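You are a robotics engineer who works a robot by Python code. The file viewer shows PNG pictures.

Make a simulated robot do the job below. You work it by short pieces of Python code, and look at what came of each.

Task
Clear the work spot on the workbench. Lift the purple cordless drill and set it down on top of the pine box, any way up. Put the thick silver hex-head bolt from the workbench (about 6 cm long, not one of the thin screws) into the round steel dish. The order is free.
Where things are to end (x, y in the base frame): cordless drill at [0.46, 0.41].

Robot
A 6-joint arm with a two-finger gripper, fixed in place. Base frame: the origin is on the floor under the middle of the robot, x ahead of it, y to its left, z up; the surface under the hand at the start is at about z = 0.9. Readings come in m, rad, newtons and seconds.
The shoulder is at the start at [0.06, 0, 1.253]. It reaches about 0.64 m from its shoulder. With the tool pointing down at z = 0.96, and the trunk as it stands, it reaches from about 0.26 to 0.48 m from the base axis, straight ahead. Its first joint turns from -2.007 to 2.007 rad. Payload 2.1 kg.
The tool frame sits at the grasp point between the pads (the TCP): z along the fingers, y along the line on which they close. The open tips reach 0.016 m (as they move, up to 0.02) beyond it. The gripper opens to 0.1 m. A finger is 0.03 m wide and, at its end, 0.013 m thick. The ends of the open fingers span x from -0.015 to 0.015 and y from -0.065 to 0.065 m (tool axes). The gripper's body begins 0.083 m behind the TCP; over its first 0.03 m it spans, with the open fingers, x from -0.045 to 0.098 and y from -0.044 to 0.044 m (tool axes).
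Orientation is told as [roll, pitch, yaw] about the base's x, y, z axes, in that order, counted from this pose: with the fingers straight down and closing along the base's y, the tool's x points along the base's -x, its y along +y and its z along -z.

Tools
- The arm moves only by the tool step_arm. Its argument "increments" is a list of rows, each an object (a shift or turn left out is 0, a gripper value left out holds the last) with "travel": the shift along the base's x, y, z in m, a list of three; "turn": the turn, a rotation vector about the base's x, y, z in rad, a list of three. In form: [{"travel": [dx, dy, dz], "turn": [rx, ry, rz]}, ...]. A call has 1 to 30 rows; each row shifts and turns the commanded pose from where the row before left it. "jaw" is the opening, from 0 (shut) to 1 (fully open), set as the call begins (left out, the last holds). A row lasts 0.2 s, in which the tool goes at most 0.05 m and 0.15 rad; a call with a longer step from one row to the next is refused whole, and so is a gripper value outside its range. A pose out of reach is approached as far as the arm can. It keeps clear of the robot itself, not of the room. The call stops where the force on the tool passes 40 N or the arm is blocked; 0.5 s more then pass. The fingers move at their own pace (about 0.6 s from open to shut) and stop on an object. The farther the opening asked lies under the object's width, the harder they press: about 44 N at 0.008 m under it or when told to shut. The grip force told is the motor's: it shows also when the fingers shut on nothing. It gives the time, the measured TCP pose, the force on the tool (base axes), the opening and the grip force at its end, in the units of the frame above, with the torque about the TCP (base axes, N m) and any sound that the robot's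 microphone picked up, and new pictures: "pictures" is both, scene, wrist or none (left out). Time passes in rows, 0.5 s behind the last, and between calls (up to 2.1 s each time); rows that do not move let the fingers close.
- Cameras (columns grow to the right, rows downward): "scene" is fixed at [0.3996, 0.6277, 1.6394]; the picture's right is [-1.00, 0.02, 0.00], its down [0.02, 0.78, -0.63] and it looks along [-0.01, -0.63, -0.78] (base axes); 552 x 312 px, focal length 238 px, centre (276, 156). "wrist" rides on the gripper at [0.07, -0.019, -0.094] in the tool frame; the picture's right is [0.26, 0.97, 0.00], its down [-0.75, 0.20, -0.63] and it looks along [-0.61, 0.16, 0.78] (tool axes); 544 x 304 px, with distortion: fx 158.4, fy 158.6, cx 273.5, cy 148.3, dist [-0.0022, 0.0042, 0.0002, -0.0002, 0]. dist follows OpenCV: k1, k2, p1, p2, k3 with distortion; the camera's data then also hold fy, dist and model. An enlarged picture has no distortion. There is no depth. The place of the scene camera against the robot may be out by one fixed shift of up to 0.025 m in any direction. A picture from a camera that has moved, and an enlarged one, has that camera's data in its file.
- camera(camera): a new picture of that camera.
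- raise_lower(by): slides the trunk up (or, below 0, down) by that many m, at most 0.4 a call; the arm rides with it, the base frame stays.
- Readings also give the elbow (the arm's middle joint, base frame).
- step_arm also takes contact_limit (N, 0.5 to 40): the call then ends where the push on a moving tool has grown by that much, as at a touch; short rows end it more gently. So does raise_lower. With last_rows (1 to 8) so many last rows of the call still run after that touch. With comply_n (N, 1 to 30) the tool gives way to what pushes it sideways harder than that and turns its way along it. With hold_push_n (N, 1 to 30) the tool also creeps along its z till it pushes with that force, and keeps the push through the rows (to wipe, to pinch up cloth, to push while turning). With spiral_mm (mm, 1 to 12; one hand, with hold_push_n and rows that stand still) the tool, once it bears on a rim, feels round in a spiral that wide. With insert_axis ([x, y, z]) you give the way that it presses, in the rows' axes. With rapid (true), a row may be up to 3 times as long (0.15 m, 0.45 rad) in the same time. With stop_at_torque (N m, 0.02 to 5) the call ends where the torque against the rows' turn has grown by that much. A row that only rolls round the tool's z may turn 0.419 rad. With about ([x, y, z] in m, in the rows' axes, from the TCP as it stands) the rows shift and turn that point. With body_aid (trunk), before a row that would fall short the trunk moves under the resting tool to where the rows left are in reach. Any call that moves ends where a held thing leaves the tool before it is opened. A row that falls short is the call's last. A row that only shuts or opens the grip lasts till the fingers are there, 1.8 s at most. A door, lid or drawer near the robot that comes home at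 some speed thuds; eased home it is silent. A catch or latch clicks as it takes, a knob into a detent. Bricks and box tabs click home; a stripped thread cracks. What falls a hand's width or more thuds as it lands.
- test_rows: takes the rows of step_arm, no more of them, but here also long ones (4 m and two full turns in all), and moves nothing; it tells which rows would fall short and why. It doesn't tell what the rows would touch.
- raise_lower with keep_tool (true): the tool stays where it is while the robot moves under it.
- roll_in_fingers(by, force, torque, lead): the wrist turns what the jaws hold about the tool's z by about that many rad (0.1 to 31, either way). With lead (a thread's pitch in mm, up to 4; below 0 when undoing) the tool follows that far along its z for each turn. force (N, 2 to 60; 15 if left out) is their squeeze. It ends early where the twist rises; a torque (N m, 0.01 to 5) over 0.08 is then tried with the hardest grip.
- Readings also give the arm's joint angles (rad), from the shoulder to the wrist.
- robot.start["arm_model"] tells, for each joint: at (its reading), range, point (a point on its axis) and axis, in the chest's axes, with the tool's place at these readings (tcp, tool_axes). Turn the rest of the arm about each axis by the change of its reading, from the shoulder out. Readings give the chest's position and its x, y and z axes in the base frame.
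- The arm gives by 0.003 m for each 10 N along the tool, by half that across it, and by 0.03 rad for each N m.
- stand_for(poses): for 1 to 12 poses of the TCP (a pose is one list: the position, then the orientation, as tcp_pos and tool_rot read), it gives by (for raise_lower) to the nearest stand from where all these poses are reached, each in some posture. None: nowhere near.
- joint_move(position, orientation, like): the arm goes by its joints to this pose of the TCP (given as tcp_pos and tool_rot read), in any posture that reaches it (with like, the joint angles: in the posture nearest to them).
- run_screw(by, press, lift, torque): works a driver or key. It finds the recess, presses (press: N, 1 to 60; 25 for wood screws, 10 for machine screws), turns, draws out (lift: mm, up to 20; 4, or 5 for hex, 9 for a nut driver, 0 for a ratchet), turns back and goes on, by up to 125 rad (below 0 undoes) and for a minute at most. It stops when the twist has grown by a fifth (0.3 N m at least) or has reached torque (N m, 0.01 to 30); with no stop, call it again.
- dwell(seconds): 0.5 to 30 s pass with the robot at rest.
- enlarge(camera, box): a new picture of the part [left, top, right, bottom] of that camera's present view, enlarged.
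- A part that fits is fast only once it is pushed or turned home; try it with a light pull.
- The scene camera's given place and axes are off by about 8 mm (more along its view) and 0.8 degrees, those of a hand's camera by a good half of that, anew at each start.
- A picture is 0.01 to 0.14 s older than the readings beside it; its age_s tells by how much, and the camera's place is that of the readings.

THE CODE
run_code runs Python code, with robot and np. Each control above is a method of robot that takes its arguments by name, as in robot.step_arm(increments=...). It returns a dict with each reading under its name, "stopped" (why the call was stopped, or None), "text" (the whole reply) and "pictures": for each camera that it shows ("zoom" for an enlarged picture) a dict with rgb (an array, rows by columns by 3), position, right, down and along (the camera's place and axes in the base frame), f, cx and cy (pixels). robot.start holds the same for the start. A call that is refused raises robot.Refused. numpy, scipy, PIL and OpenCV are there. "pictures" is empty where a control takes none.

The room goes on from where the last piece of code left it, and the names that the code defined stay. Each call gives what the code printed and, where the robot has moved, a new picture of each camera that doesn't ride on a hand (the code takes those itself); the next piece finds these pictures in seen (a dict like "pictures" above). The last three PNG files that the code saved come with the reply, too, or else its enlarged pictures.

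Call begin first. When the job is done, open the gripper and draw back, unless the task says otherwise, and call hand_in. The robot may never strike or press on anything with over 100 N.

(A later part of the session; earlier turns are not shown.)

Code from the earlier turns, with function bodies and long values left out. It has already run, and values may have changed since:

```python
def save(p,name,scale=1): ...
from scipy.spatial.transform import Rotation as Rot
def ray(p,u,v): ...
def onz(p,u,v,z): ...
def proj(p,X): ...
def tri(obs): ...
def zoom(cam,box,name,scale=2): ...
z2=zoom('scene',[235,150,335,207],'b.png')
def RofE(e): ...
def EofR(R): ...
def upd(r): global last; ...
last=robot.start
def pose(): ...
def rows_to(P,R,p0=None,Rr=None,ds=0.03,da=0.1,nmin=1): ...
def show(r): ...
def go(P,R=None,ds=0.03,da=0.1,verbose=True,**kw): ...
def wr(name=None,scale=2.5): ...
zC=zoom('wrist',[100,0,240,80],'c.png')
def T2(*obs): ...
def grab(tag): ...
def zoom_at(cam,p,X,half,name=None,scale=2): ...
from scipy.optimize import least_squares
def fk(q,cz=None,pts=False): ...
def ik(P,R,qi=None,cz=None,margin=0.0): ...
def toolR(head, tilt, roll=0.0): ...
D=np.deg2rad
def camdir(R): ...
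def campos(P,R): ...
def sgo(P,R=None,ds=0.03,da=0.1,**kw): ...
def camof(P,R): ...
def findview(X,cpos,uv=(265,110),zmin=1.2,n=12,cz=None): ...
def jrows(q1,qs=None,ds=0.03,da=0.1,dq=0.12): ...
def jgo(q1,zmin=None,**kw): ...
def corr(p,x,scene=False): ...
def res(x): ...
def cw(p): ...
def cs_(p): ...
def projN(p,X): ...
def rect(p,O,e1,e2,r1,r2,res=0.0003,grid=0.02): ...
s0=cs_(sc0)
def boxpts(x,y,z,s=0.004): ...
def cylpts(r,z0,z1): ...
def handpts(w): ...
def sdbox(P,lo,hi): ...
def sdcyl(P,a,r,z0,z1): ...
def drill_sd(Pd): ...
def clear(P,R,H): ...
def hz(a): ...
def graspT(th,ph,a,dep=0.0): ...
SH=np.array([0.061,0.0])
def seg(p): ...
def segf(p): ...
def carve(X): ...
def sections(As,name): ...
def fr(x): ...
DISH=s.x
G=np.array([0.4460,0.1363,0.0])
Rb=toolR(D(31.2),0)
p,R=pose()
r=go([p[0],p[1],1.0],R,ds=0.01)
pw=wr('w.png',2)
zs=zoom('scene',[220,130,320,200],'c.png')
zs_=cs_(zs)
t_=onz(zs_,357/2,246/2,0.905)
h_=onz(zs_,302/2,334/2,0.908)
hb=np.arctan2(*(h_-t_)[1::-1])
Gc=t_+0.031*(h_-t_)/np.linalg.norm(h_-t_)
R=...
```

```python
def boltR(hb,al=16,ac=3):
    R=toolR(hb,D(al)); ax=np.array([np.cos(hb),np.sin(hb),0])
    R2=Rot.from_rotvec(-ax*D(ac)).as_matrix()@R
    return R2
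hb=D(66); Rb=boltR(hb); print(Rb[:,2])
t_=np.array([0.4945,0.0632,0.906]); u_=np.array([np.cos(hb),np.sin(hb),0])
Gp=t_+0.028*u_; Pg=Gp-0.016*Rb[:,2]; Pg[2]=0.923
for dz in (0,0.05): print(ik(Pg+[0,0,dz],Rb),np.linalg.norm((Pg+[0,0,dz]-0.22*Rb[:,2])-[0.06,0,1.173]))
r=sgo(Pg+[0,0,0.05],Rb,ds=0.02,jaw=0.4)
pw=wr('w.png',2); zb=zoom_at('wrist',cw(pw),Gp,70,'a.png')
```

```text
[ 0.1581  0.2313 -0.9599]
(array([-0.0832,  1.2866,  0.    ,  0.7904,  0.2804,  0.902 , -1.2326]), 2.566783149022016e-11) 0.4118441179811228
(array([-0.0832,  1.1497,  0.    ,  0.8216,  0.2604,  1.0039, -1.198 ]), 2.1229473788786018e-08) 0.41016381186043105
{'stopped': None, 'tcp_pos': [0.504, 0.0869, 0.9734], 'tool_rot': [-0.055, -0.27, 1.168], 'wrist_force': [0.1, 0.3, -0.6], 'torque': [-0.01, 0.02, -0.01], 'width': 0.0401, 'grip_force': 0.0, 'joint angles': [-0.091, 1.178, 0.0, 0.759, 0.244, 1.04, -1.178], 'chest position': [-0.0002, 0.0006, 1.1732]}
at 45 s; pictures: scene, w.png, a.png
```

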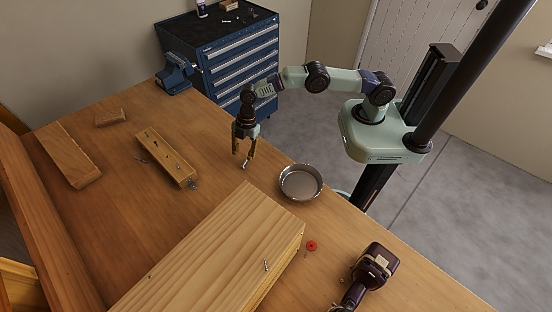

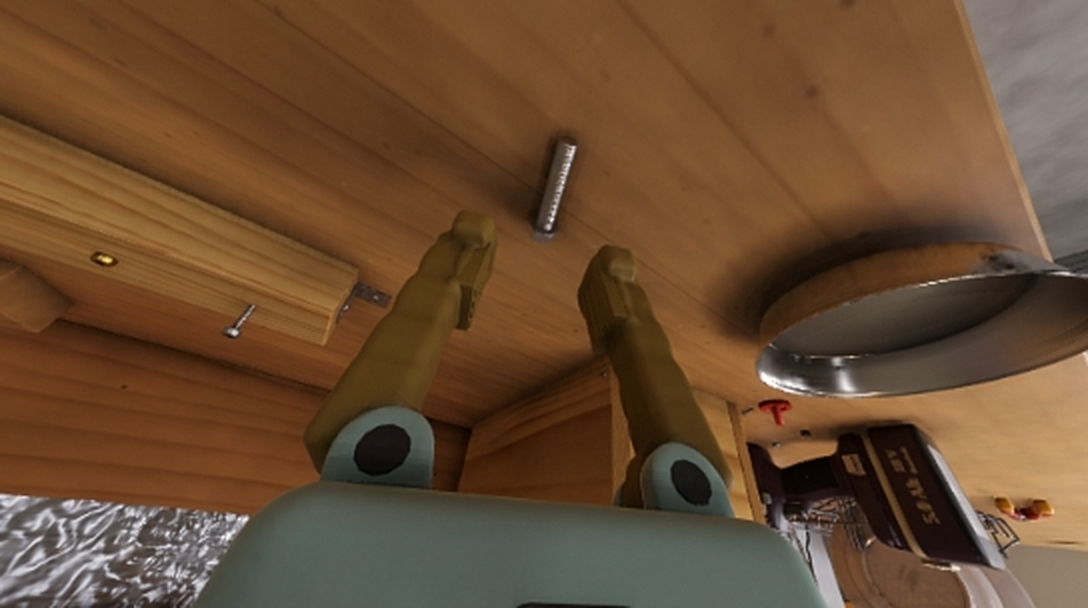

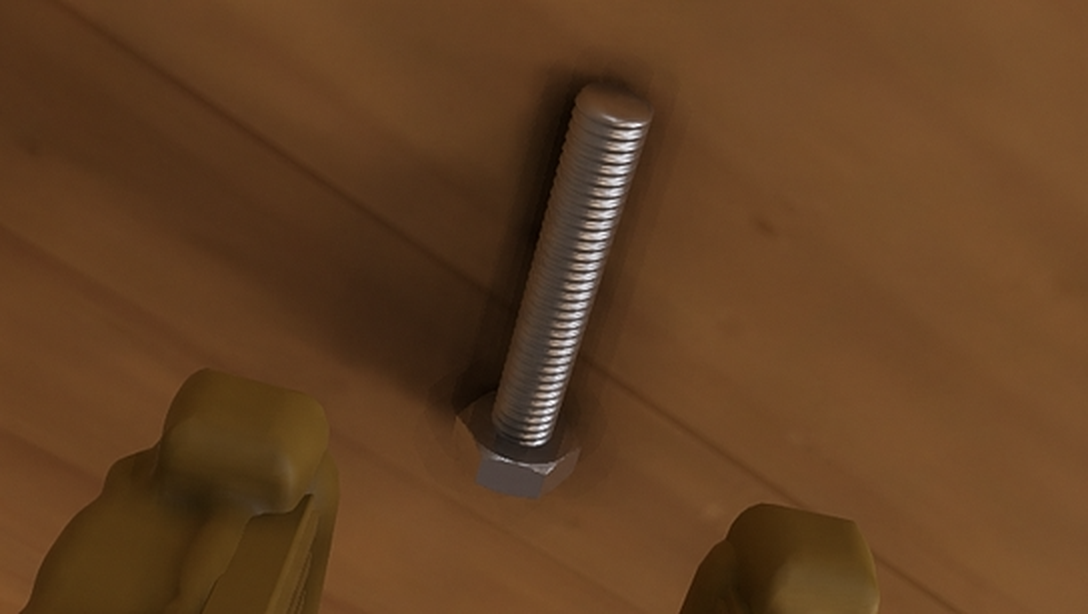

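```python
zb_=cw(zb)
t_=onz(zb_,614/2,104/2,0.905);h_=onz(zb_,521/2,432/2,0.908);print(t_,h_,np.linalg.norm(t_-h_),np.degrees(np.arctan2(*(h_-t_)[1::-1])))
zside=zoom('wrist',[350,190,520,295],'c.png')
hb=np.arctan2(*(h_-t_)[1::-1]); Rb=boltR(hb); u_=np.array([np.cos(hb),np.sin(hb),0])
Gp=t_+0.028*u_; Pg=Gp-0.016*Rb[:,2]; Pg[2]=0.925; print(Pg)
r=sgo(Pg+[0,0,0.025],Rb,ds=0.006,contact_limit=4)
r=sgo(Pg+[0,0,0.003],Rb,ds=0.004,contact_limit=3)
pw=wr(); zb=zoom_at('wrist',cw(pw),Gp,90,'a.png')
```

```text
[0.4941 0.0615 0.905 ] [0.5133 0.1085 0.908 ] 0.050879950622865856 67.79135994719158
[0.5022 0.0837 0.925 ]
{'stopped': None, 'tcp_pos': [0.5031, 0.083, 0.9509], 'tool_rot': [-0.052, -0.276, 1.199], 'wrist_force': [0.1, -0.2, 0.2], 'torque': [0.0, 0.01, 0.04], 'width': 0.0401, 'grip_force': 0.0, 'joint angles': [-0.077, 1.227, 0.0, 0.78, 0.272, 0.981, -1.25], 'chest position': [0.0, 0.0007, 1.1732]}
{'stopped': None, 'tcp_pos': [0.5023, 0.0845, 0.9266], 'tool_rot': [-0.054, -0.276, 1.199], 'wrist_force': [0.3, -0.2, 0.0], 'torque': [-0.03, -0.05, 0.04], 'width': 0.0401, 'grip_force': 0.1, 'joint angles': [-0.079, 1.288, 0.0, 0.766, 0.281, 0.934, -1.262], 'chest position': [-0.0003, 0.0007, 1.1732]}
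at 48 s; pictures: scene, c.png, a.png
```

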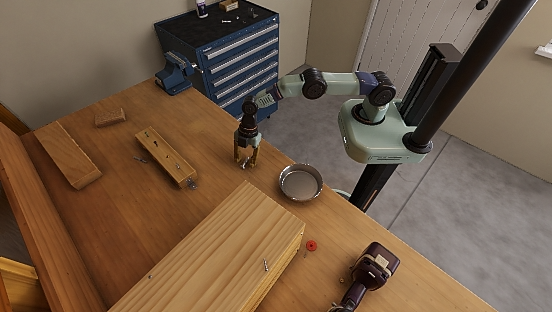

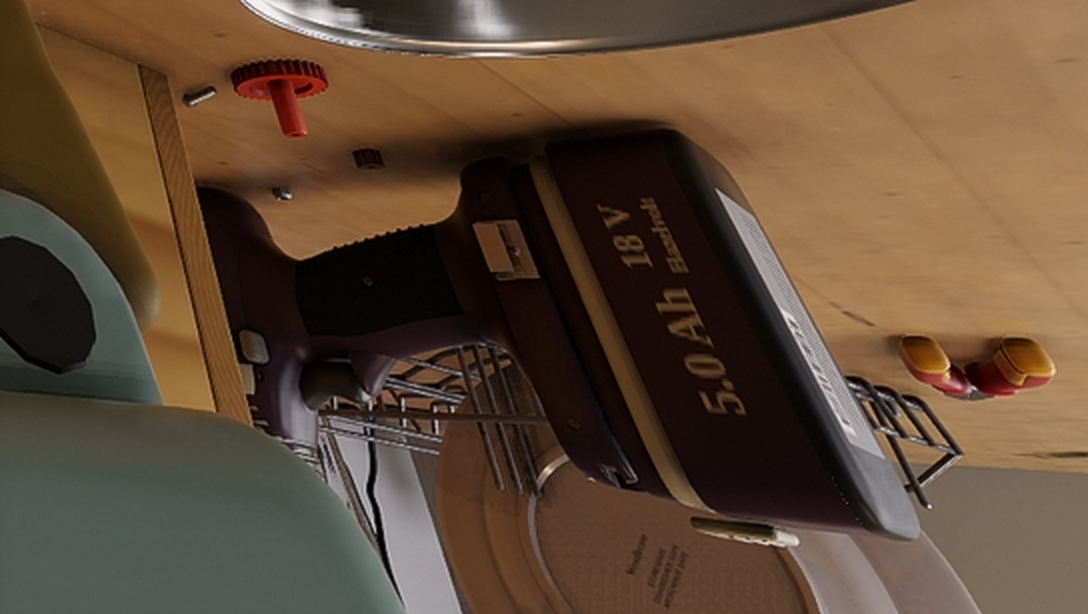

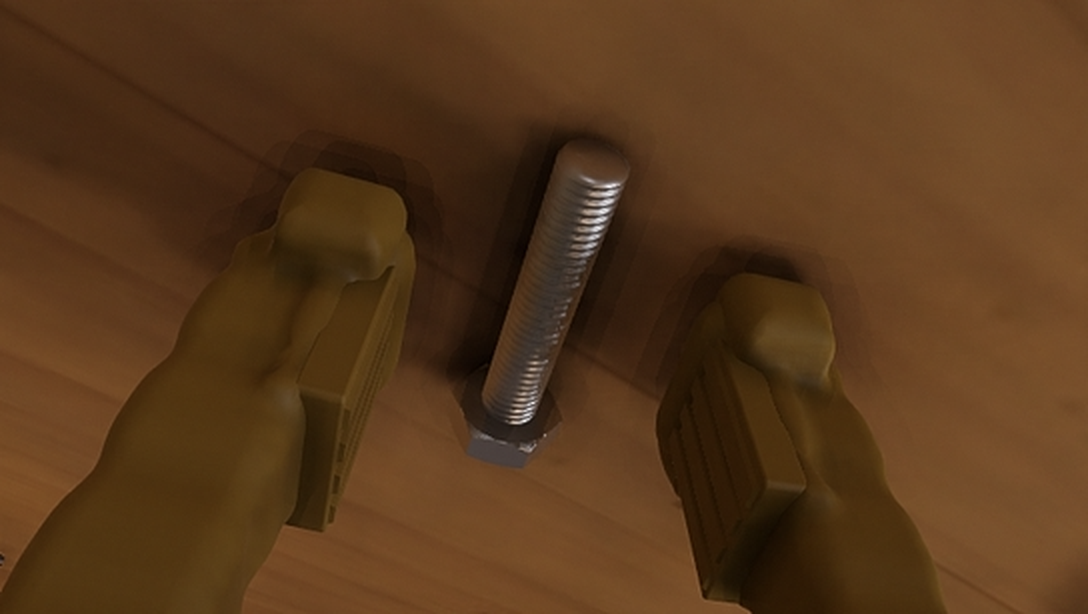

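```python
def still(n=3,**kw):
    r=upd(robot.step_arm(increments=[dict(travel=[0,0,0])]*n,**kw)); show(r); return r
def rel(d,n=1,turn=None,**kw):
    row=dict(travel=(np.array(d,float)/n).tolist())
    if turn is not None: row['turn']=(np.array(turn,float)/n).tolist()
    r=upd(robot.step_arm(increments=[row]*n,**kw)); show(r); return r
still(3,jaw=0.22)
r=rel([0,0,-0.008],8,contact_limit=2.5)
r=rel([0,0,0.0007],1)
r=still(5,jaw=0.0)
pw=wr(); zoom_at('wrist',cw(pw),Gp,90,'a.png')
if 0.005<last['width']<0.014:
    r=rel([0,0,0.03],5)
    pw=wr(); zoom_at('wrist',cw(pw),pose()[0],90,'b.png')
```

```text
{'stopped': None, 'tcp_pos': [0.5026, 0.0846, 0.9265], 'tool_rot': [-0.053, -0.284, 1.198], 'wrist_force': [0.4, 0.0, -0.6], 'torque': [-0.03, -0.01, 0.0], 'width': 0.0219, 'grip_force': 0.0, 'joint angles': [-0.075, 1.29, 0.0, 0.764, 0.291, 0.934, -1.272], 'chest position': [-0.0002, 0.0007, 1.1732]}
{'stopped': "stopped in row 8: the force on the tool changed by as much as was asked; the commanded pose now lies on the row's line, as far along as the tool got", 'tcp_pos': [0.5017, 0.0852, 0.9211], 'tool_rot': [-0.051, -0.285, 1.199], 'wrist_force': [0.0, -0.6, 0.1], 'torque': [0.0, 0.03, 0.01], 'width': 0.0219, 'grip_force': 0.1, 'joint angles': [-0.075, 1.302, 0.0, 0.766, 0.295, 0.922, -1.278], 'chest position': [-0.0004, 0.0006, 1.1731]}
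{'stopped': None, 'tcp_pos': [0.5017, 0.0852, 0.9211], 'tool_rot': [-0.051, -0.285, 1.199], 'wrist_force': [-0.4, -0.3, -0.4], 'torque': [0.01, 0.03, 0.0], 'width': 0.0219, 'grip_force': 0.0, 'joint angles': [-0.075, 1.302, 0.0, 0.766, 0.295, 0.922, -1.278], 'chest position': [-0.0004, 0.0007, 1.1732]}
{'stopped': None, 'tcp_pos': [0.501, 0.0841, 0.9247], 'tool_rot': [-0.054, -0.285, 1.2], 'wrist_force': [-1.1, 0.6, 5.7], 'torque': [-0.05, 0.01, 0.0], 'width': 0.0046, 'grip_force': 42.2, 'joint angles': [-0.075, 1.293, 0.0, 0.77, 0.293, 0.925, -1.276], 'chest position': [-0.0009, 0.0004, 1.1733]}
at 53 s; pictures: scene, a.png
```

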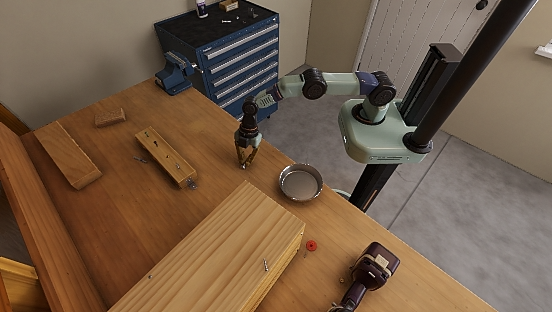

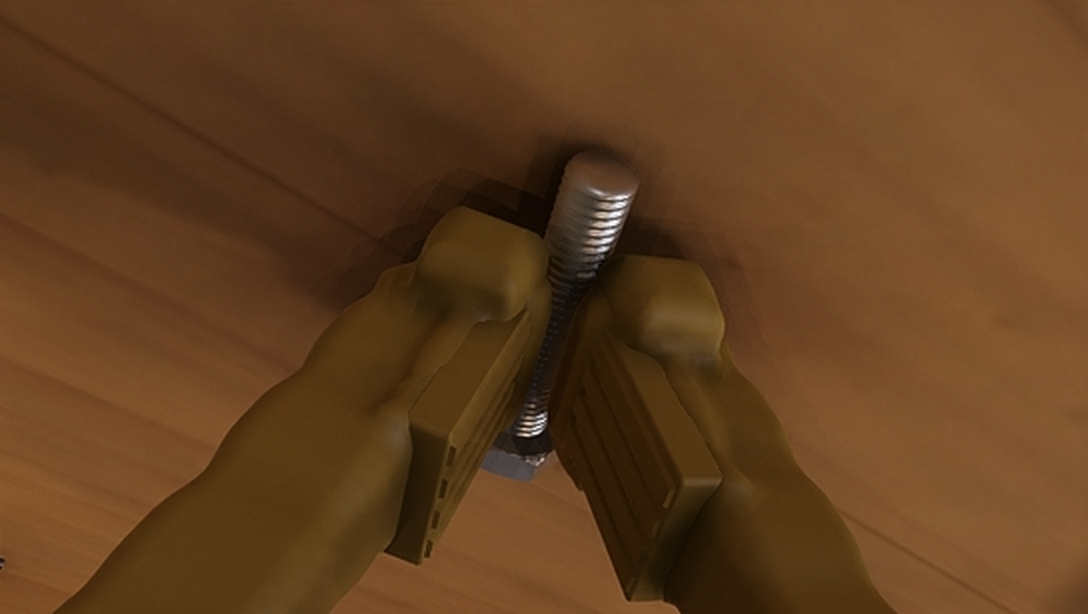

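```python
p,R=pose()
zz=zoom_at('scene',s0,p-[0,0,0.005],25,'b.png')
print('shank dia',np.linalg.norm(onz(zb_,574/2,105/2,0.905)-onz(zb_,652/2,118/2,0.905)),'head',np.linalg.norm(onz(zb_,456/2,420/2,0.9085)-onz(zb_,580/2,448/2,0.9085)))
r=still(3,jaw=0.12)
r=still(3,jaw=0.36)
r=rel([0,0,0.02],4)
pw=wr(); zb=zoom_at('wrist',cw(pw),Gp,80,'a.png')
```

```text
shank dia 0.009583473505287671 head 0.019272264076465366
{'stopped': None, 'tcp_pos': [0.5017, 0.0844, 0.9239], 'tool_rot': [-0.055, -0.283, 1.198], 'wrist_force': [-0.2, 0.6, 0.0], 'torque': [0.02, -0.01, 0.0], 'width': 0.0118, 'grip_force': 0.1, 'joint angles': [-0.077, 1.29, 0.0, 0.775, 0.291, 0.922, -1.272], 'chest position': [0.0003, -0.0, 1.1749]}
{'stopped': None, 'tcp_pos': [0.5024, 0.0836, 0.9239], 'tool_rot': [-0.055, -0.283, 1.198], 'wrist_force': [-0.2, 0.8, 0.6], 'torque': [0.01, 0.02, 0.0], 'width': 0.036, 'grip_force': 0.1, 'joint angles': [-0.075, 1.292, 0.0, 0.773, 0.291, 0.923, -1.274], 'chest position': [0.0002, -0.0001, 1.1749]}
{'stopped': None, 'tcp_pos': [0.5025, 0.084, 0.9416], 'tool_rot': [-0.055, -0.283, 1.2], 'wrist_force': [0.6, -0.5, -0.8], 'torque': [-0.02, 0.03, -0.01], 'width': 0.036, 'grip_force': 0.1, 'joint angles': [-0.075, 1.237, 0.0, 0.796, 0.284, 0.953, -1.265], 'chest position': [0.0001, -0.0001, 1.1749]}
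at 57 s; pictures: scene, b.png, a.png
```

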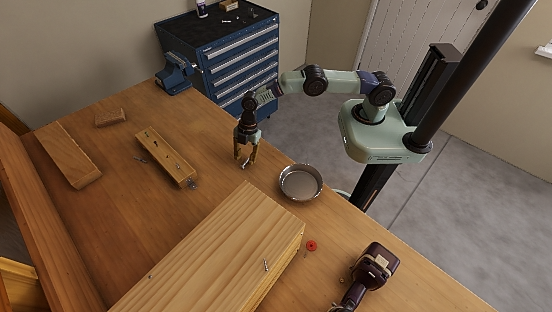

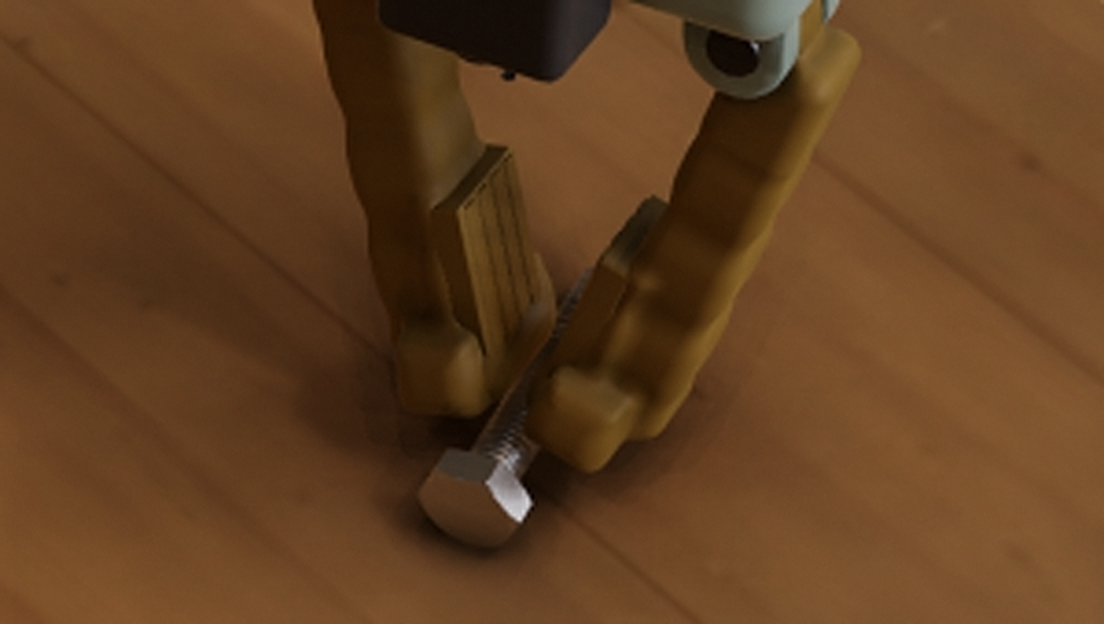

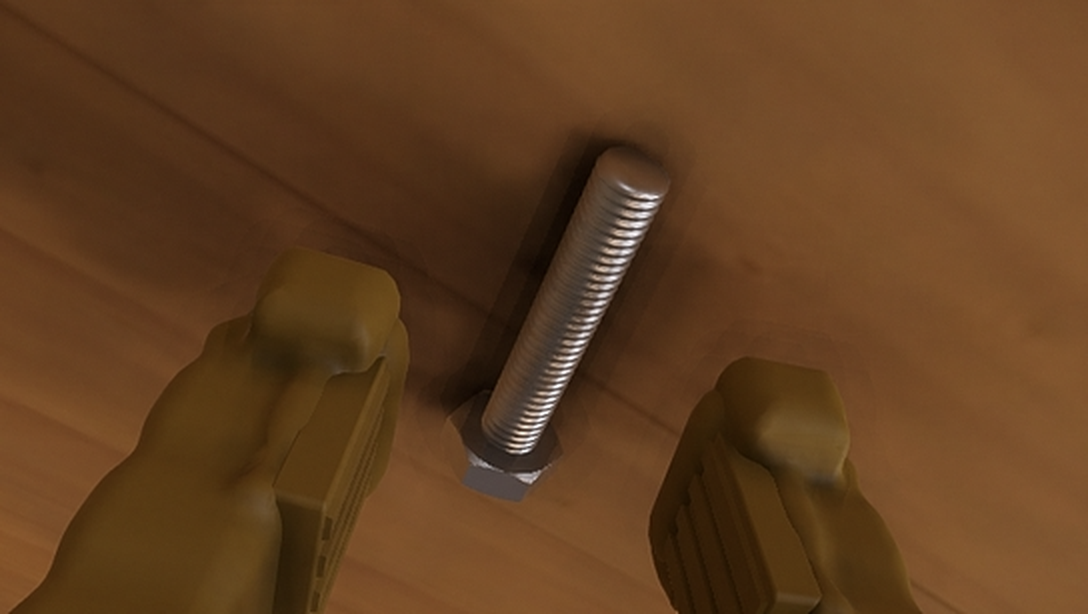

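```python
zb_=cw(zb)
t_=onz(zb_,633/2,172/2,0.905);h_=onz(zb_,510/2,436/2,0.908);print(t_,h_,np.linalg.norm(t_-h_),np.degrees(np.arctan2(*(h_-t_)[1::-1])))
hb=np.arctan2(*(h_-t_)[1::-1]); u_=np.array([np.cos(hb),np.sin(hb),0])
Rb=boltR(hb,17,3.5)
Hc=h_+0.003*u_
Pg=Hc-Rb@np.array([0.003,0,0.014]); Pg[2]=0.923
print(Pg,[np.linalg.norm((Pg+[0,0,dz]-0.22*Rb[:,2])-[0.06,0,1.175]) for dz in (0,0.03)])
r=upd(robot.raise_lower(by=-0.025,keep_tool=True)); show(r)
r=sgo(Pg+[0,0,0.022],Rb,ds=0.008,jaw=0.38)
if r:
    r=sgo(Pg+[0,0,0.004],Rb,ds=0.004,contact_limit=3)
    pw=wr(); zb=zoom_at('wrist',cw(pw),Hc,90,'a.png')
    zz=zoom_at('scene',s0,Hc,25,'b.png')
```

```text
[0.4906 0.0651 0.905 ] [0.5137 0.1104 0.908 ] 0.050897269375577946 63.04612081051346
[0.5137 0.1124 0.923 ] [np.float64(0.4196603409044479), np.float64(0.41772536390755777)]
{'stopped': None, 'tcp_pos': [0.5026, 0.0842, 0.942], 'tool_rot': [-0.056, -0.284, 1.2], 'wrist_force': [0.0, 0.3, -0.5], 'torque': [0.0, 0.02, -0.04], 'width': 0.036, 'grip_force': 0.1, 'joint angles': [-0.075, 1.171, 0.0, 0.81, 0.274, 1.0, -1.246], 'chest position': [0.0016, -0.0008, 1.1509]}
{'stopped': None, 'tcp_pos': [0.5123, 0.1115, 0.9441], 'tool_rot': [-0.063, -0.291, 1.121], 'wrist_force': [0.2, 0.2, 0.0], 'torque': [0.03, -0.02, 0.03], 'width': 0.0376, 'grip_force': 0.1, 'joint angles': [-0.147, 1.25, 0.0, 0.641, 0.237, 1.045, -1.065], 'chest position': [0.0015, -0.001, 1.1513]}
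{'stopped': None, 'tcp_pos': [0.5142, 0.1128, 0.9273], 'tool_rot': [-0.067, -0.304, 1.114], 'wrist_force': [-0.5, 0.1, -0.6], 'torque': [0.01, -0.02, 0.02], 'width': 0.0376, 'grip_force': 0.0, 'joint angles': [-0.145, 1.281, 0.0, 0.668, 0.255, 0.979, -1.079], 'chest position': [0.0016, -0.0009, 1.1513]}
at 61 s; pictures: scene, a.png, b.png
```

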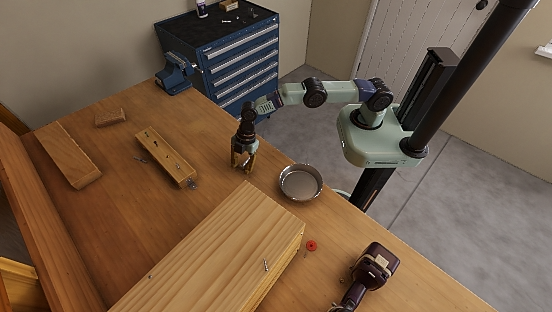

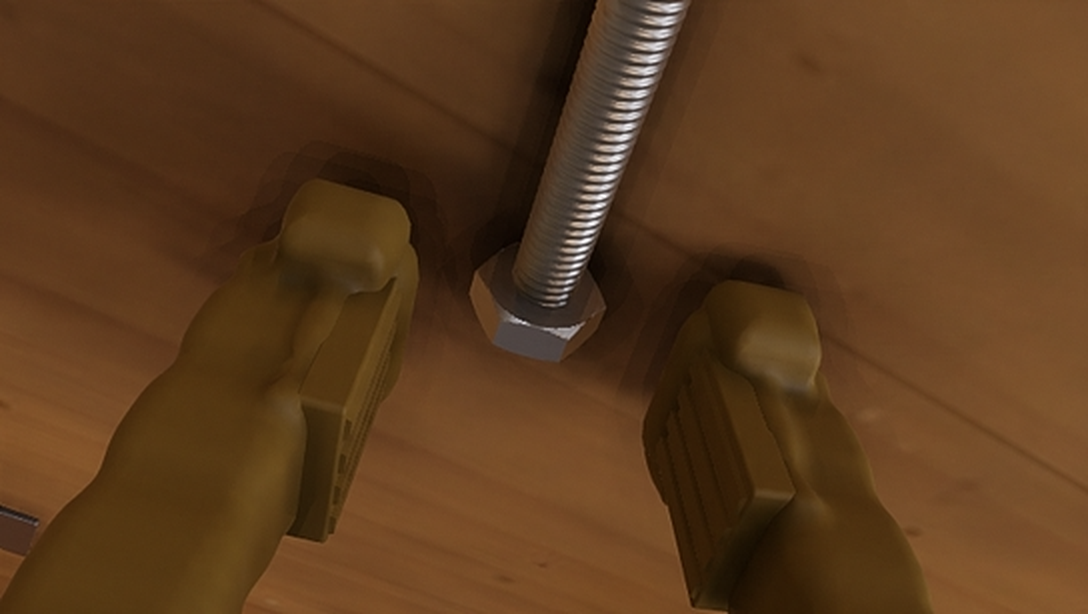

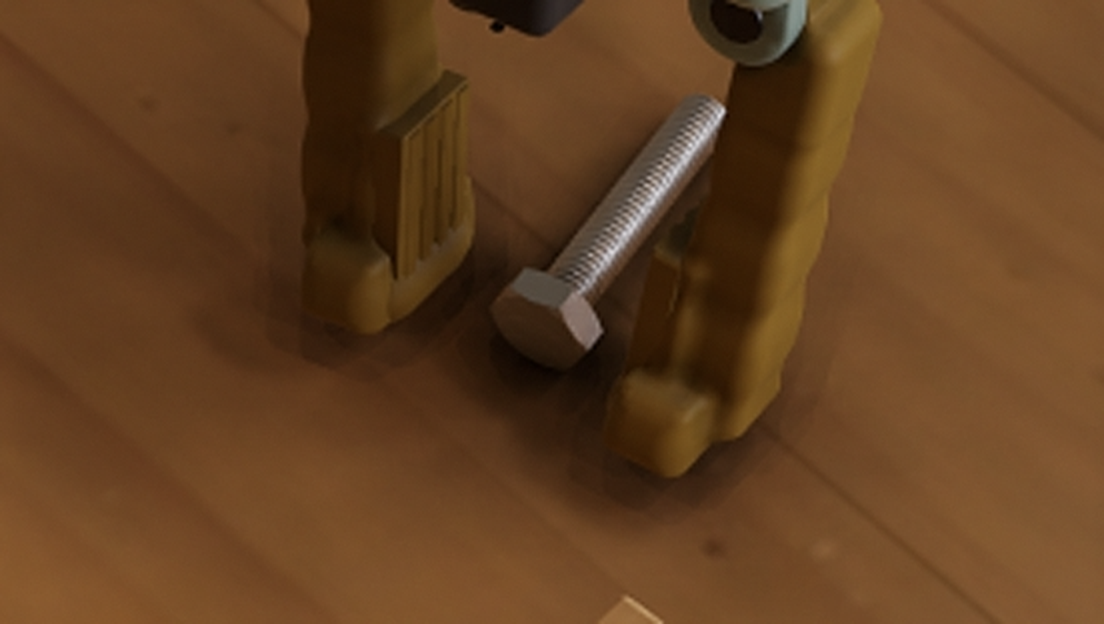

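```python
still(2,jaw=0.28)
r=rel([0,0,-0.008],8,contact_limit=2.5)
r=still(4,jaw=0.13)
pw=wr(); zb=zoom_at('wrist',cw(pw),Hc,90,'a.png')
zz=zoom_at('scene',s0,Hc,25,'b.png')
```

```text
{'stopped': None, 'tcp_pos': [0.5143, 0.113, 0.9272], 'tool_rot': [-0.067, -0.304, 1.114], 'wrist_force': [-0.2, 0.4, -0.6], 'torque': [-0.03, -0.04, 0.02], 'width': 0.0275, 'grip_force': 0.1, 'joint angles': [-0.145, 1.283, 0.0, 0.665, 0.253, 0.979, -1.079], 'chest position': [0.0016, -0.0009, 1.1513]}
{'stopped': "stopped in row 8: the force on the tool changed by as much as was asked; the commanded pose now lies on the row's line, as far along as the tool got", 'tcp_pos': [0.5134, 0.1135, 0.9235], 'tool_rot': [-0.068, -0.303, 1.114], 'wrist_force': [0.0, -0.2, 1.2], 'torque': [-0.03, 0.0, 0.0], 'width': 0.0275, 'grip_force': 0.0, 'joint angles': [-0.147, 1.3, 0.0, 0.654, 0.255, 0.974, -1.079], 'chest position': [0.0015, -0.0009, 1.1513]}
{'stopped': None, 'tcp_pos': [0.5136, 0.113, 0.9234], 'tool_rot': [-0.068, -0.303, 1.114], 'wrist_force': [0.3, -0.2, 0.9], 'torque': [0.04, 0.06, 0.01], 'width': 0.0196, 'grip_force': 25.5, 'joint angles': [-0.145, 1.3, 0.0, 0.653, 0.255, 0.974, -1.08], 'chest position': [0.0015, -0.0009, 1.1513]}
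at 66 s; pictures: scene, a.png, b.png
```

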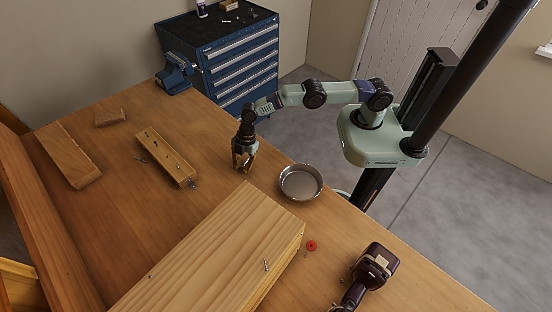

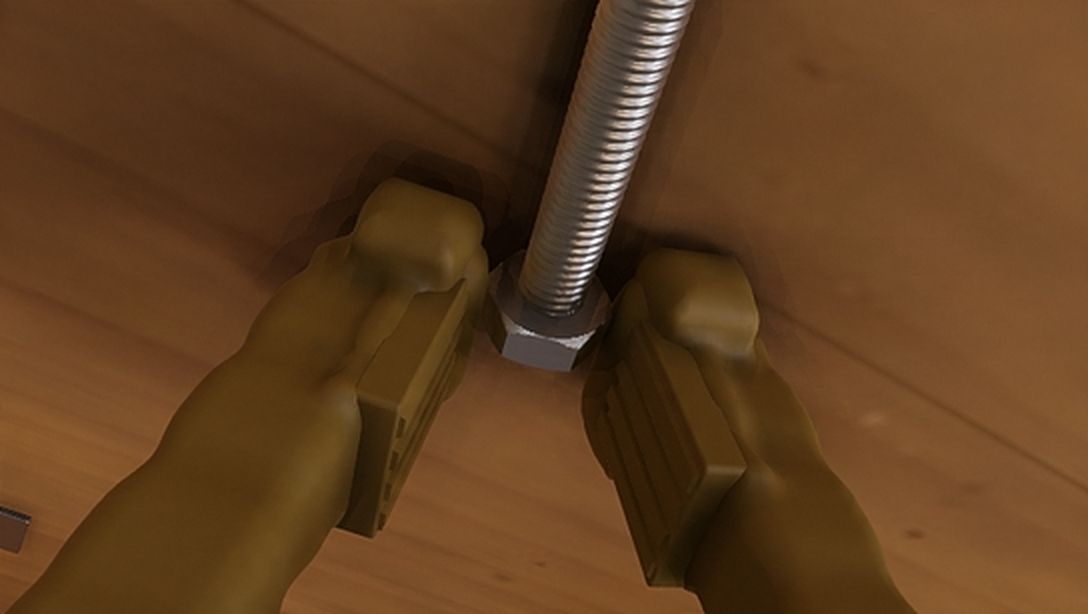

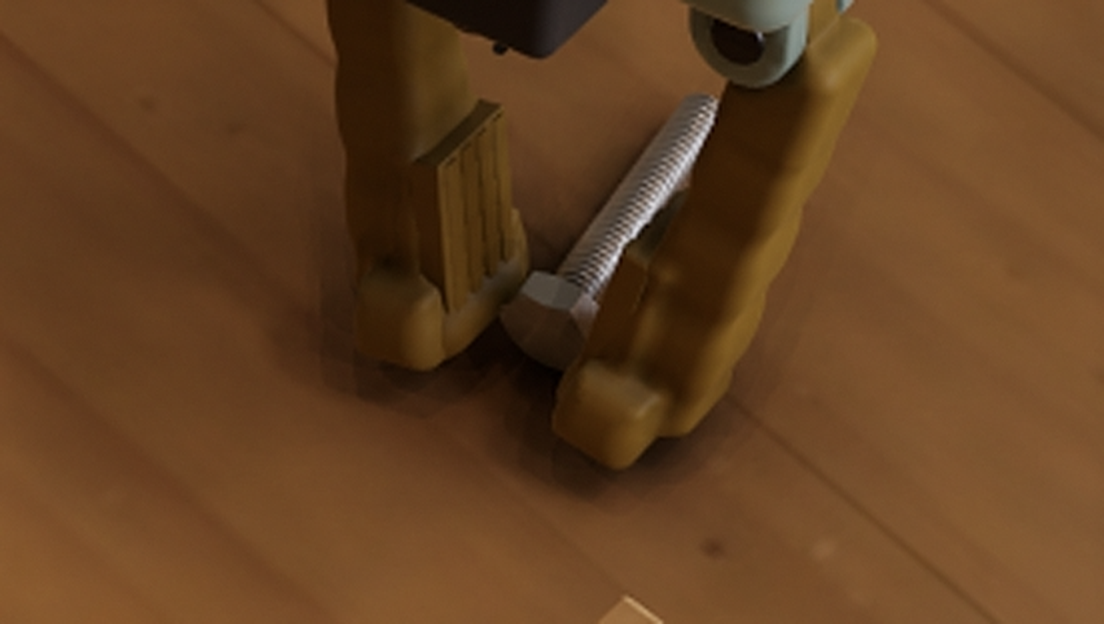

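```python
r=rel([0,0,0.008],4)
r=upd(robot.dwell(seconds=3)); show(r)
pw=wr(); zb=zoom_at('wrist',cw(pw),Hc+[0,0,0.008],90,'a.png')
zz=zoom_at('scene',s0,Hc,25,'b.png')
```

```text
{'stopped': None, 'tcp_pos': [0.514, 0.1123, 0.9305], 'tool_rot': [-0.067, -0.304, 1.116], 'wrist_force': [0.3, 0.3, 0.0], 'torque': [0.01, -0.02, 0.0], 'width': 0.0196, 'grip_force': 25.8, 'joint angles': [-0.145, 1.276, 0.0, 0.658, 0.251, 0.991, -1.075], 'chest position': [0.0016, -0.0009, 1.1513]}
{'stopped': None, 'tcp_pos': [0.5141, 0.1124, 0.9301], 'tool_rot': [-0.066, -0.302, 1.113], 'wrist_force': [0.6, -0.5, -0.7], 'torque': [0.0, 0.03, -0.03], 'width': 0.0196, 'grip_force': 25.4, 'joint angles': [-0.145, 1.281, 0.0, 0.653, 0.251, 0.995, -1.073], 'chest position': [0.0016, -0.0009, 1.1513]}
at 70 s; pictures: scene, a.png, b.png
```

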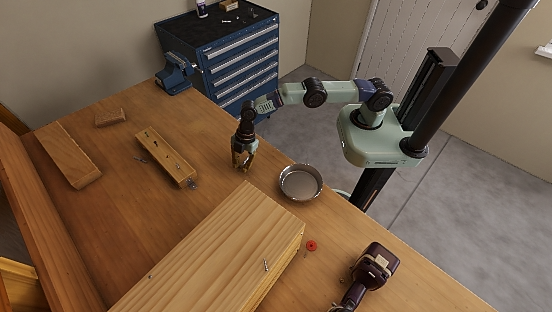

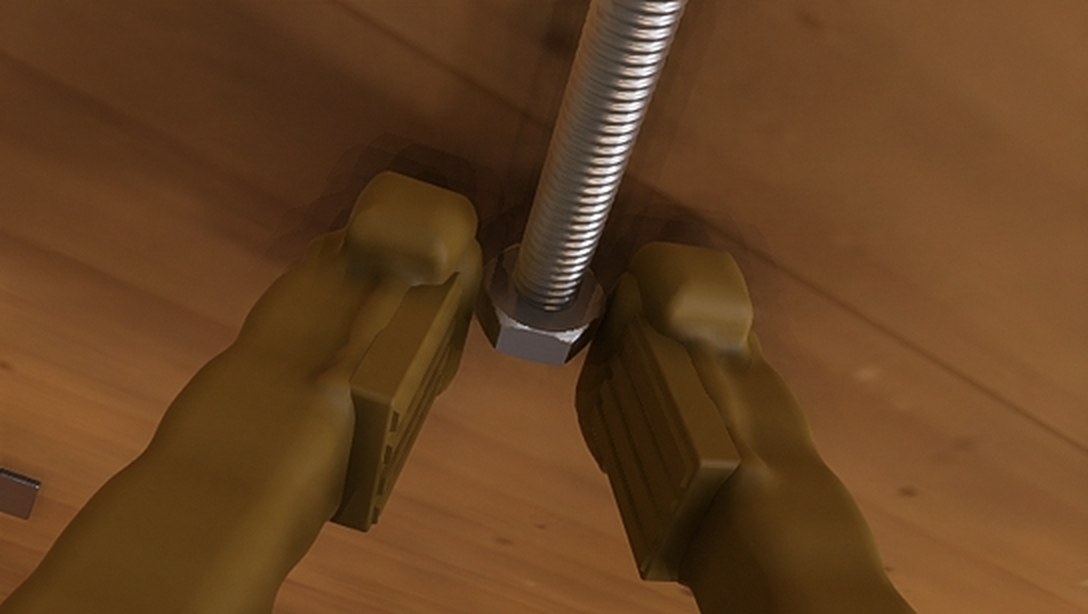

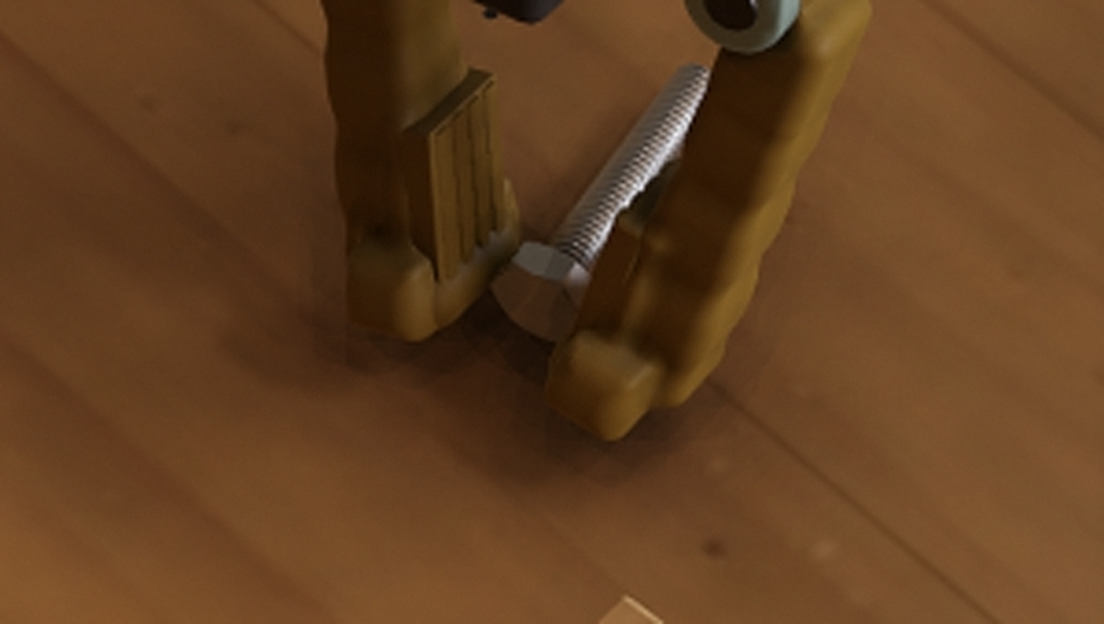

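```python
R=pose()[1]
Pd_=np.r_[DISH[:2],0]+0.017*u_
r=sgo([0.45,0.15,0.935],R,ds=0.01)
if last['width']>0.015: r=sgo([0.44,0.155,0.975],R,ds=0.01)
if last['width']>0.015: r=sgo([Pd_[0],Pd_[1],0.975],R,ds=0.012)
pw=wr('w.png',2)
zz=zoom('scene',[240,130,360,210],'b.png')
```

```text
{'stopped': None, 'tcp_pos': [0.4515, 0.1501, 0.9354], 'tool_rot': [-0.061, -0.302, 1.113], 'wrist_force': [0.4, -0.3, -0.9], 'torque': [0.02, 0.0, 0.0], 'width': 0.0196, 'grip_force': 25.9, 'joint angles': [-0.272, 0.927, 0.0, 1.372, 0.314, 0.618, -1.065], 'chest position': [0.0016, -0.0008, 1.1513]}
{'stopped': None, 'tcp_pos': [0.4392, 0.1571, 0.9752], 'tool_rot': [-0.072, -0.302, 1.115], 'wrist_force': [0.7, 0.7, -0.5], 'torque': [0.01, 0.03, -0.03], 'width': 0.0196, 'grip_force': 26.3, 'joint angles': [-0.3, 0.777, 0.0, 1.457, 0.276, 0.663, -1.002], 'chest position': [0.0014, -0.0008, 1.1513]}
{'stopped': None, 'tcp_pos': [0.3119, 0.2097, 0.9736], 'tool_rot': [-0.068, -0.301, 1.113], 'wrist_force': [0.2, 0.4, 0.3], 'torque': [0.0, 0.02, 0.0], 'width': 0.0196, 'grip_force': 26.3, 'joint angles': [-0.639, 0.454, 0.0, 2.08, 0.244, 0.318, -0.686], 'chest position': [0.0013, -0.0007, 1.1513]}
at 76 s; pictures: scene, w.png, b.png
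```

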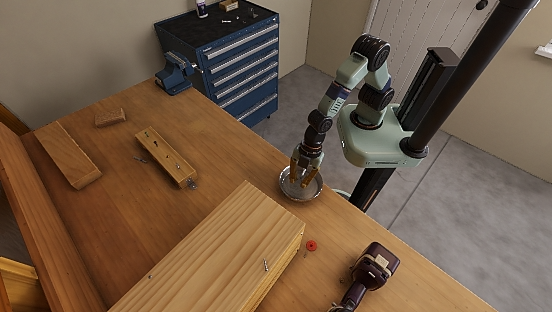

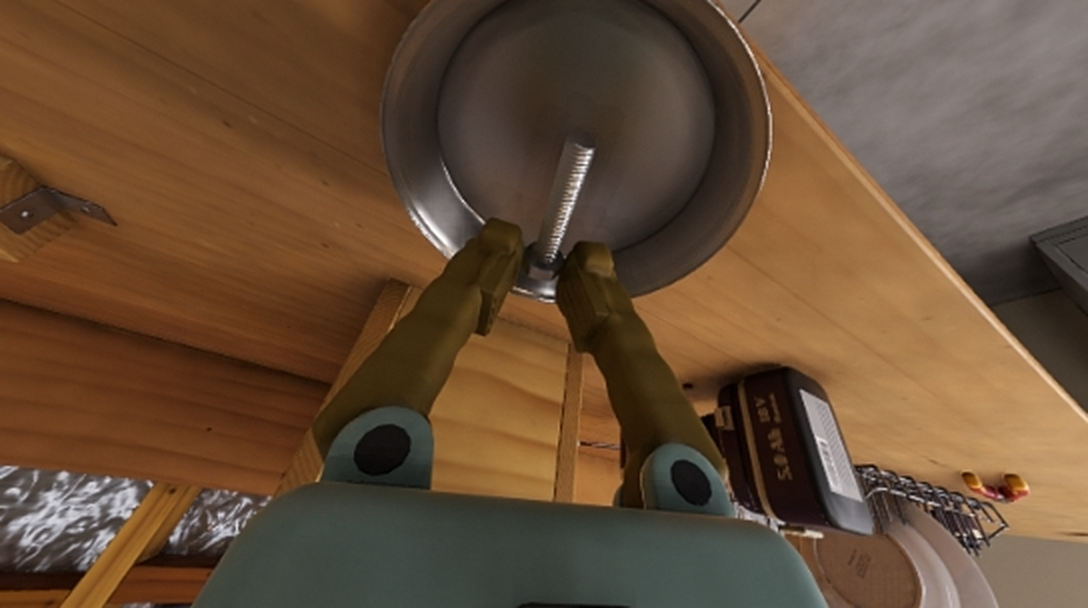

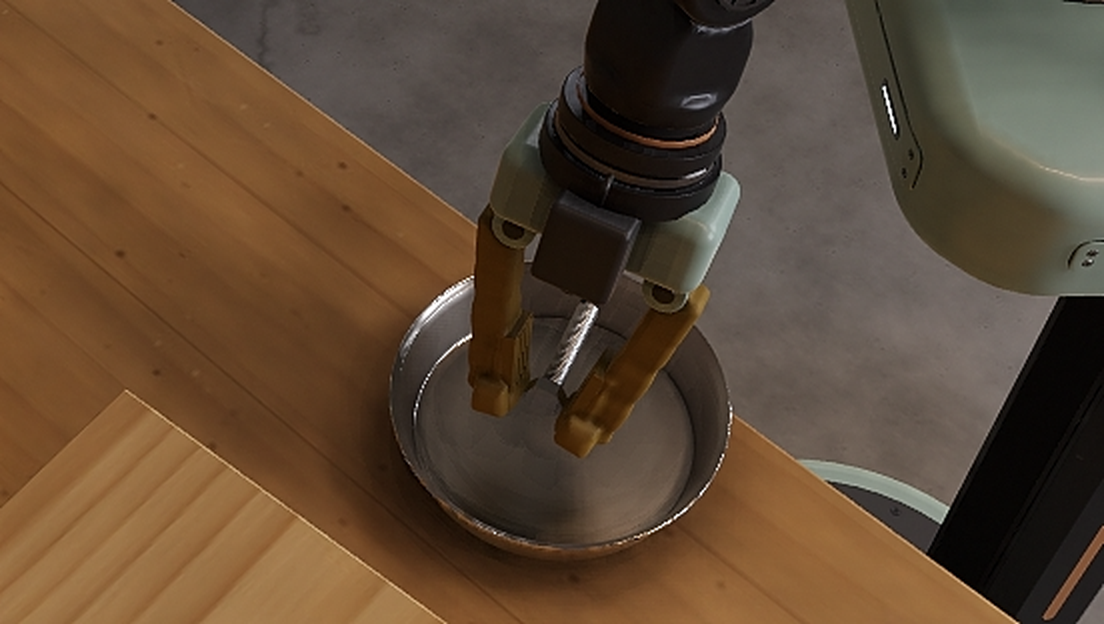

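```python
R=pose()[1]
r=sgo([Pd_[0],Pd_[1],0.938],R,ds=0.008,contact_limit=3)
if r and not r['stopped']:
    r=rel([0,0,-0.018],18,contact_limit=2.5)
pw=wr('w.png',2)
```

```text
{'stopped': None, 'tcp_pos': [0.3142, 0.2093, 0.9386], 'tool_rot': [-0.067, -0.3, 1.113], 'wrist_force': [0.6, -0.1, -0.9], 'torque': [0.0, -0.02, 0.0], 'width': 0.0196, 'grip_force': 25.9, 'joint angles': [-0.634, 0.585, 0.0, 2.086, 0.429, 0.188, -0.881], 'chest position': [0.0016, -0.0008, 1.1513]}
{'stopped': "stopped in row 6: the force on the tool changed by as much as was asked; the commanded pose now lies on the row's line, as far along as the tool got", 'tcp_pos': [0.3147, 0.2096, 0.9355], 'tool_rot': [-0.067, -0.3, 1.113], 'wrist_force': [-0.5, -0.6, 0.6], 'torque': [-0.04, -0.01, -0.02], 'width': 0.0196, 'grip_force': 25.7, 'joint angles': [-0.635, 0.599, 0.0, 2.082, 0.449, 0.18, -0.897], 'chest position': [0.0014, -0.0009, 1.1513]}
at 80 s; pictures: scene, w.png
```

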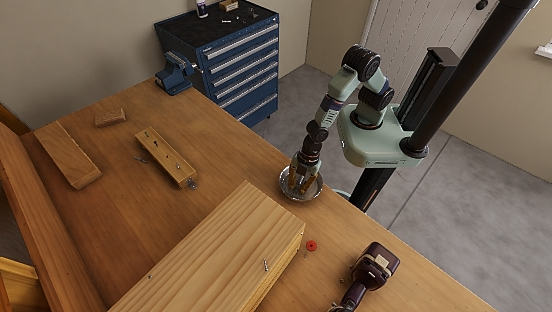

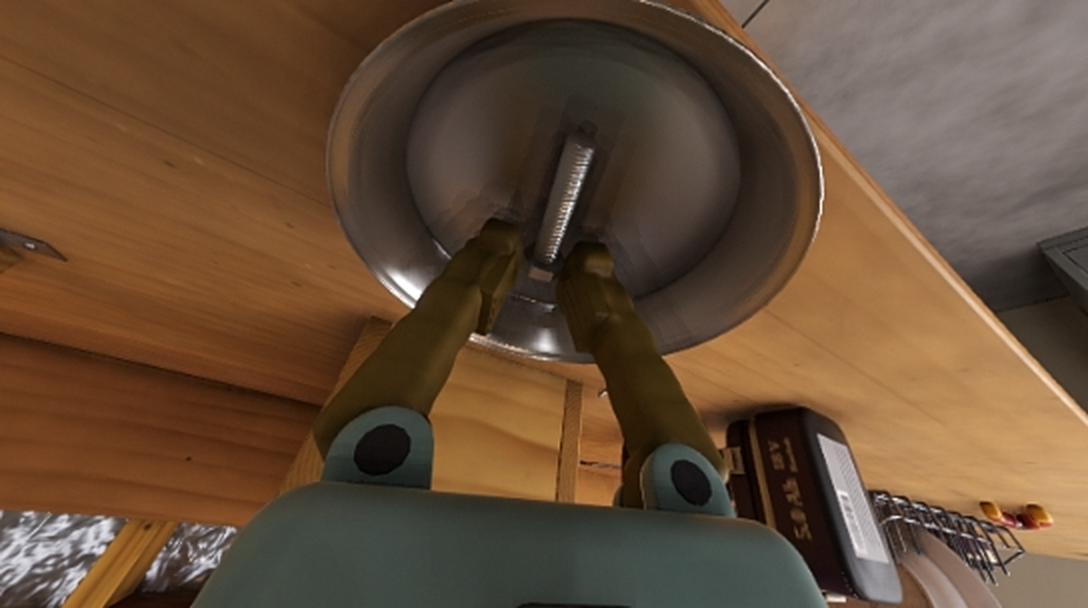

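```python
r=rel([0,0,-0.006],8,contact_limit=4)
r=upd(robot.dwell(seconds=1)); show(r)
zz=zoom('scene',[270,160,335,205],'b.png')
# floor height from the floor's edge ring
c1=cs_(z2); c2=cw(zC)
ring=[(c1,[(521,385),(545,300),(610,245),(700,226),(800,245),(880,310),(914,400)]),(c2,[(540,200),(555,105),(610,47),(680,31),(780,72),(560,295),(625,400),(720,468),(790,486)])]
def fr2(x):
    return [np.hypot(*(onz(c,u/2,v_/2,x[2])[:2]-x[:2]))-x[3] for c,pts in ring for u,v_ in pts]
s=least_squares(fr2,[0.305,0.194,0.91,0.06]);print(s.x,np.std(s.fun))
```

```text
{'stopped': "stopped in row 4: the force on the tool changed by as much as was asked; the commanded pose now lies on the row's line, as far along as the tool got", 'tcp_pos': [0.3153, 0.209, 0.9359], 'tool_rot': [-0.067, -0.3, 1.113], 'wrist_force': [0.4, -0.3, 0.7], 'torque': [0.01, -0.01, 0.0], 'width': 0.0196, 'grip_force': 26.1, 'joint angles': [-0.635, 0.597, 0.0, 2.086, 0.454, 0.178, -0.904], 'chest position': [0.0014, -0.001, 1.1513]}
{'stopped': None, 'tcp_pos': [0.3152, 0.209, 0.9359], 'tool_rot': [-0.067, -0.3, 1.113], 'wrist_force': [-0.7, -1.3, 1.1], 'torque': [-0.02, 0.01, 0.01], 'width': 0.0196, 'grip_force': 25.7, 'joint angles': [-0.635, 0.597, 0.0, 2.086, 0.454, 0.178, -0.904], 'chest position': [0.0014, -0.0009, 1.1513]}
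[0.3063 0.194  0.9075 0.0632] 0.0006214377270756188
at 82 s; pictures: scene, b.png
```

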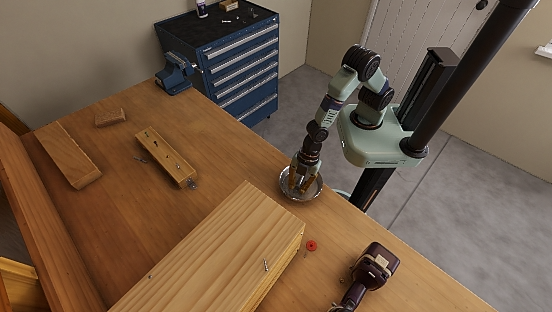

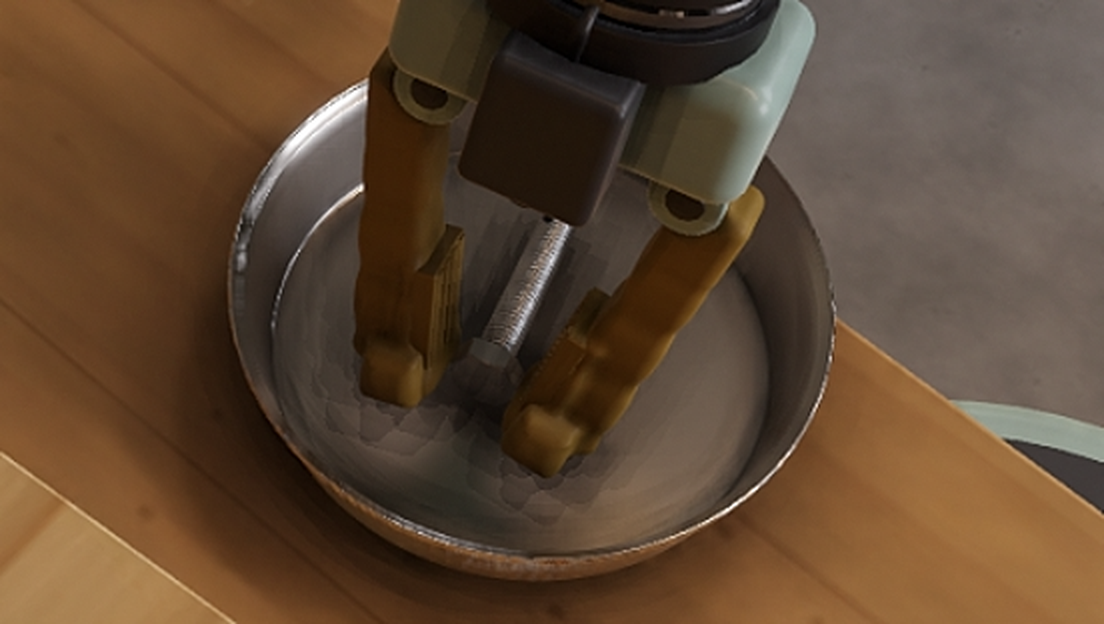

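```python
r=rel([0,0,0.001],1)
r=still(4,jaw=0.32)
r=rel([0,0,0.02],4)
r=rel([0,0,0.06],4)
pw=wr('w.png',2)
zz=zoom('scene',[270,160,335,205],'b.png')
```

```text
{'stopped': None, 'tcp_pos': [0.3133, 0.2095, 0.9371], 'tool_rot': [-0.065, -0.3, 1.117], 'wrist_force': [0.6, 0.0, -1.0], 'torque': [-0.03, 0.0, -0.01], 'width': 0.0196, 'grip_force': 26.2, 'joint angles': [-0.635, 0.593, 0.0, 2.086, 0.443, 0.18, -0.895], 'chest position': [0.0016, -0.0008, 1.1513]}
{'stopped': None, 'tcp_pos': [0.3133, 0.2098, 0.937], 'tool_rot': [-0.065, -0.3, 1.117], 'wrist_force': [0.2, 0.8, 0.6], 'torque': [0.01, 0.04, 0.0], 'width': 0.0314, 'grip_force': 0.1, 'joint angles': [-0.637, 0.595, 0.0, 2.084, 0.44, 0.182, -0.89], 'chest position': [0.0015, -0.0008, 1.1513]}
{'stopped': None, 'tcp_pos': [0.3142, 0.2087, 0.9557], 'tool_rot': [-0.065, -0.3, 1.117], 'wrist_force': [-0.1, 0.6, 0.0], 'torque': [0.0, 0.0, 0.01], 'width': 0.0314, 'grip_force': 0.0, 'joint angles': [-0.634, 0.52, 0.0, 2.086, 0.319, 0.25, -0.77], 'chest position': [0.0015, -0.0008, 1.1513]}
{'stopped': None, 'tcp_pos': [0.3142, 0.2078, 1.0177], 'tool_rot': [-0.069, -0.299, 1.114], 'wrist_force': [0.4, 0.9, -0.4], 'torque': [0.02, 0.01, 0.02], 'width': 0.0314, 'grip_force': 0.1, 'joint angles': [-0.634, 0.33, 0.0, 2.019, 0.161, 0.499, -0.6], 'chest position': [0.0014, -0.0009, 1.1513]}
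at 86 s; pictures: scene, w.png, b.png
```

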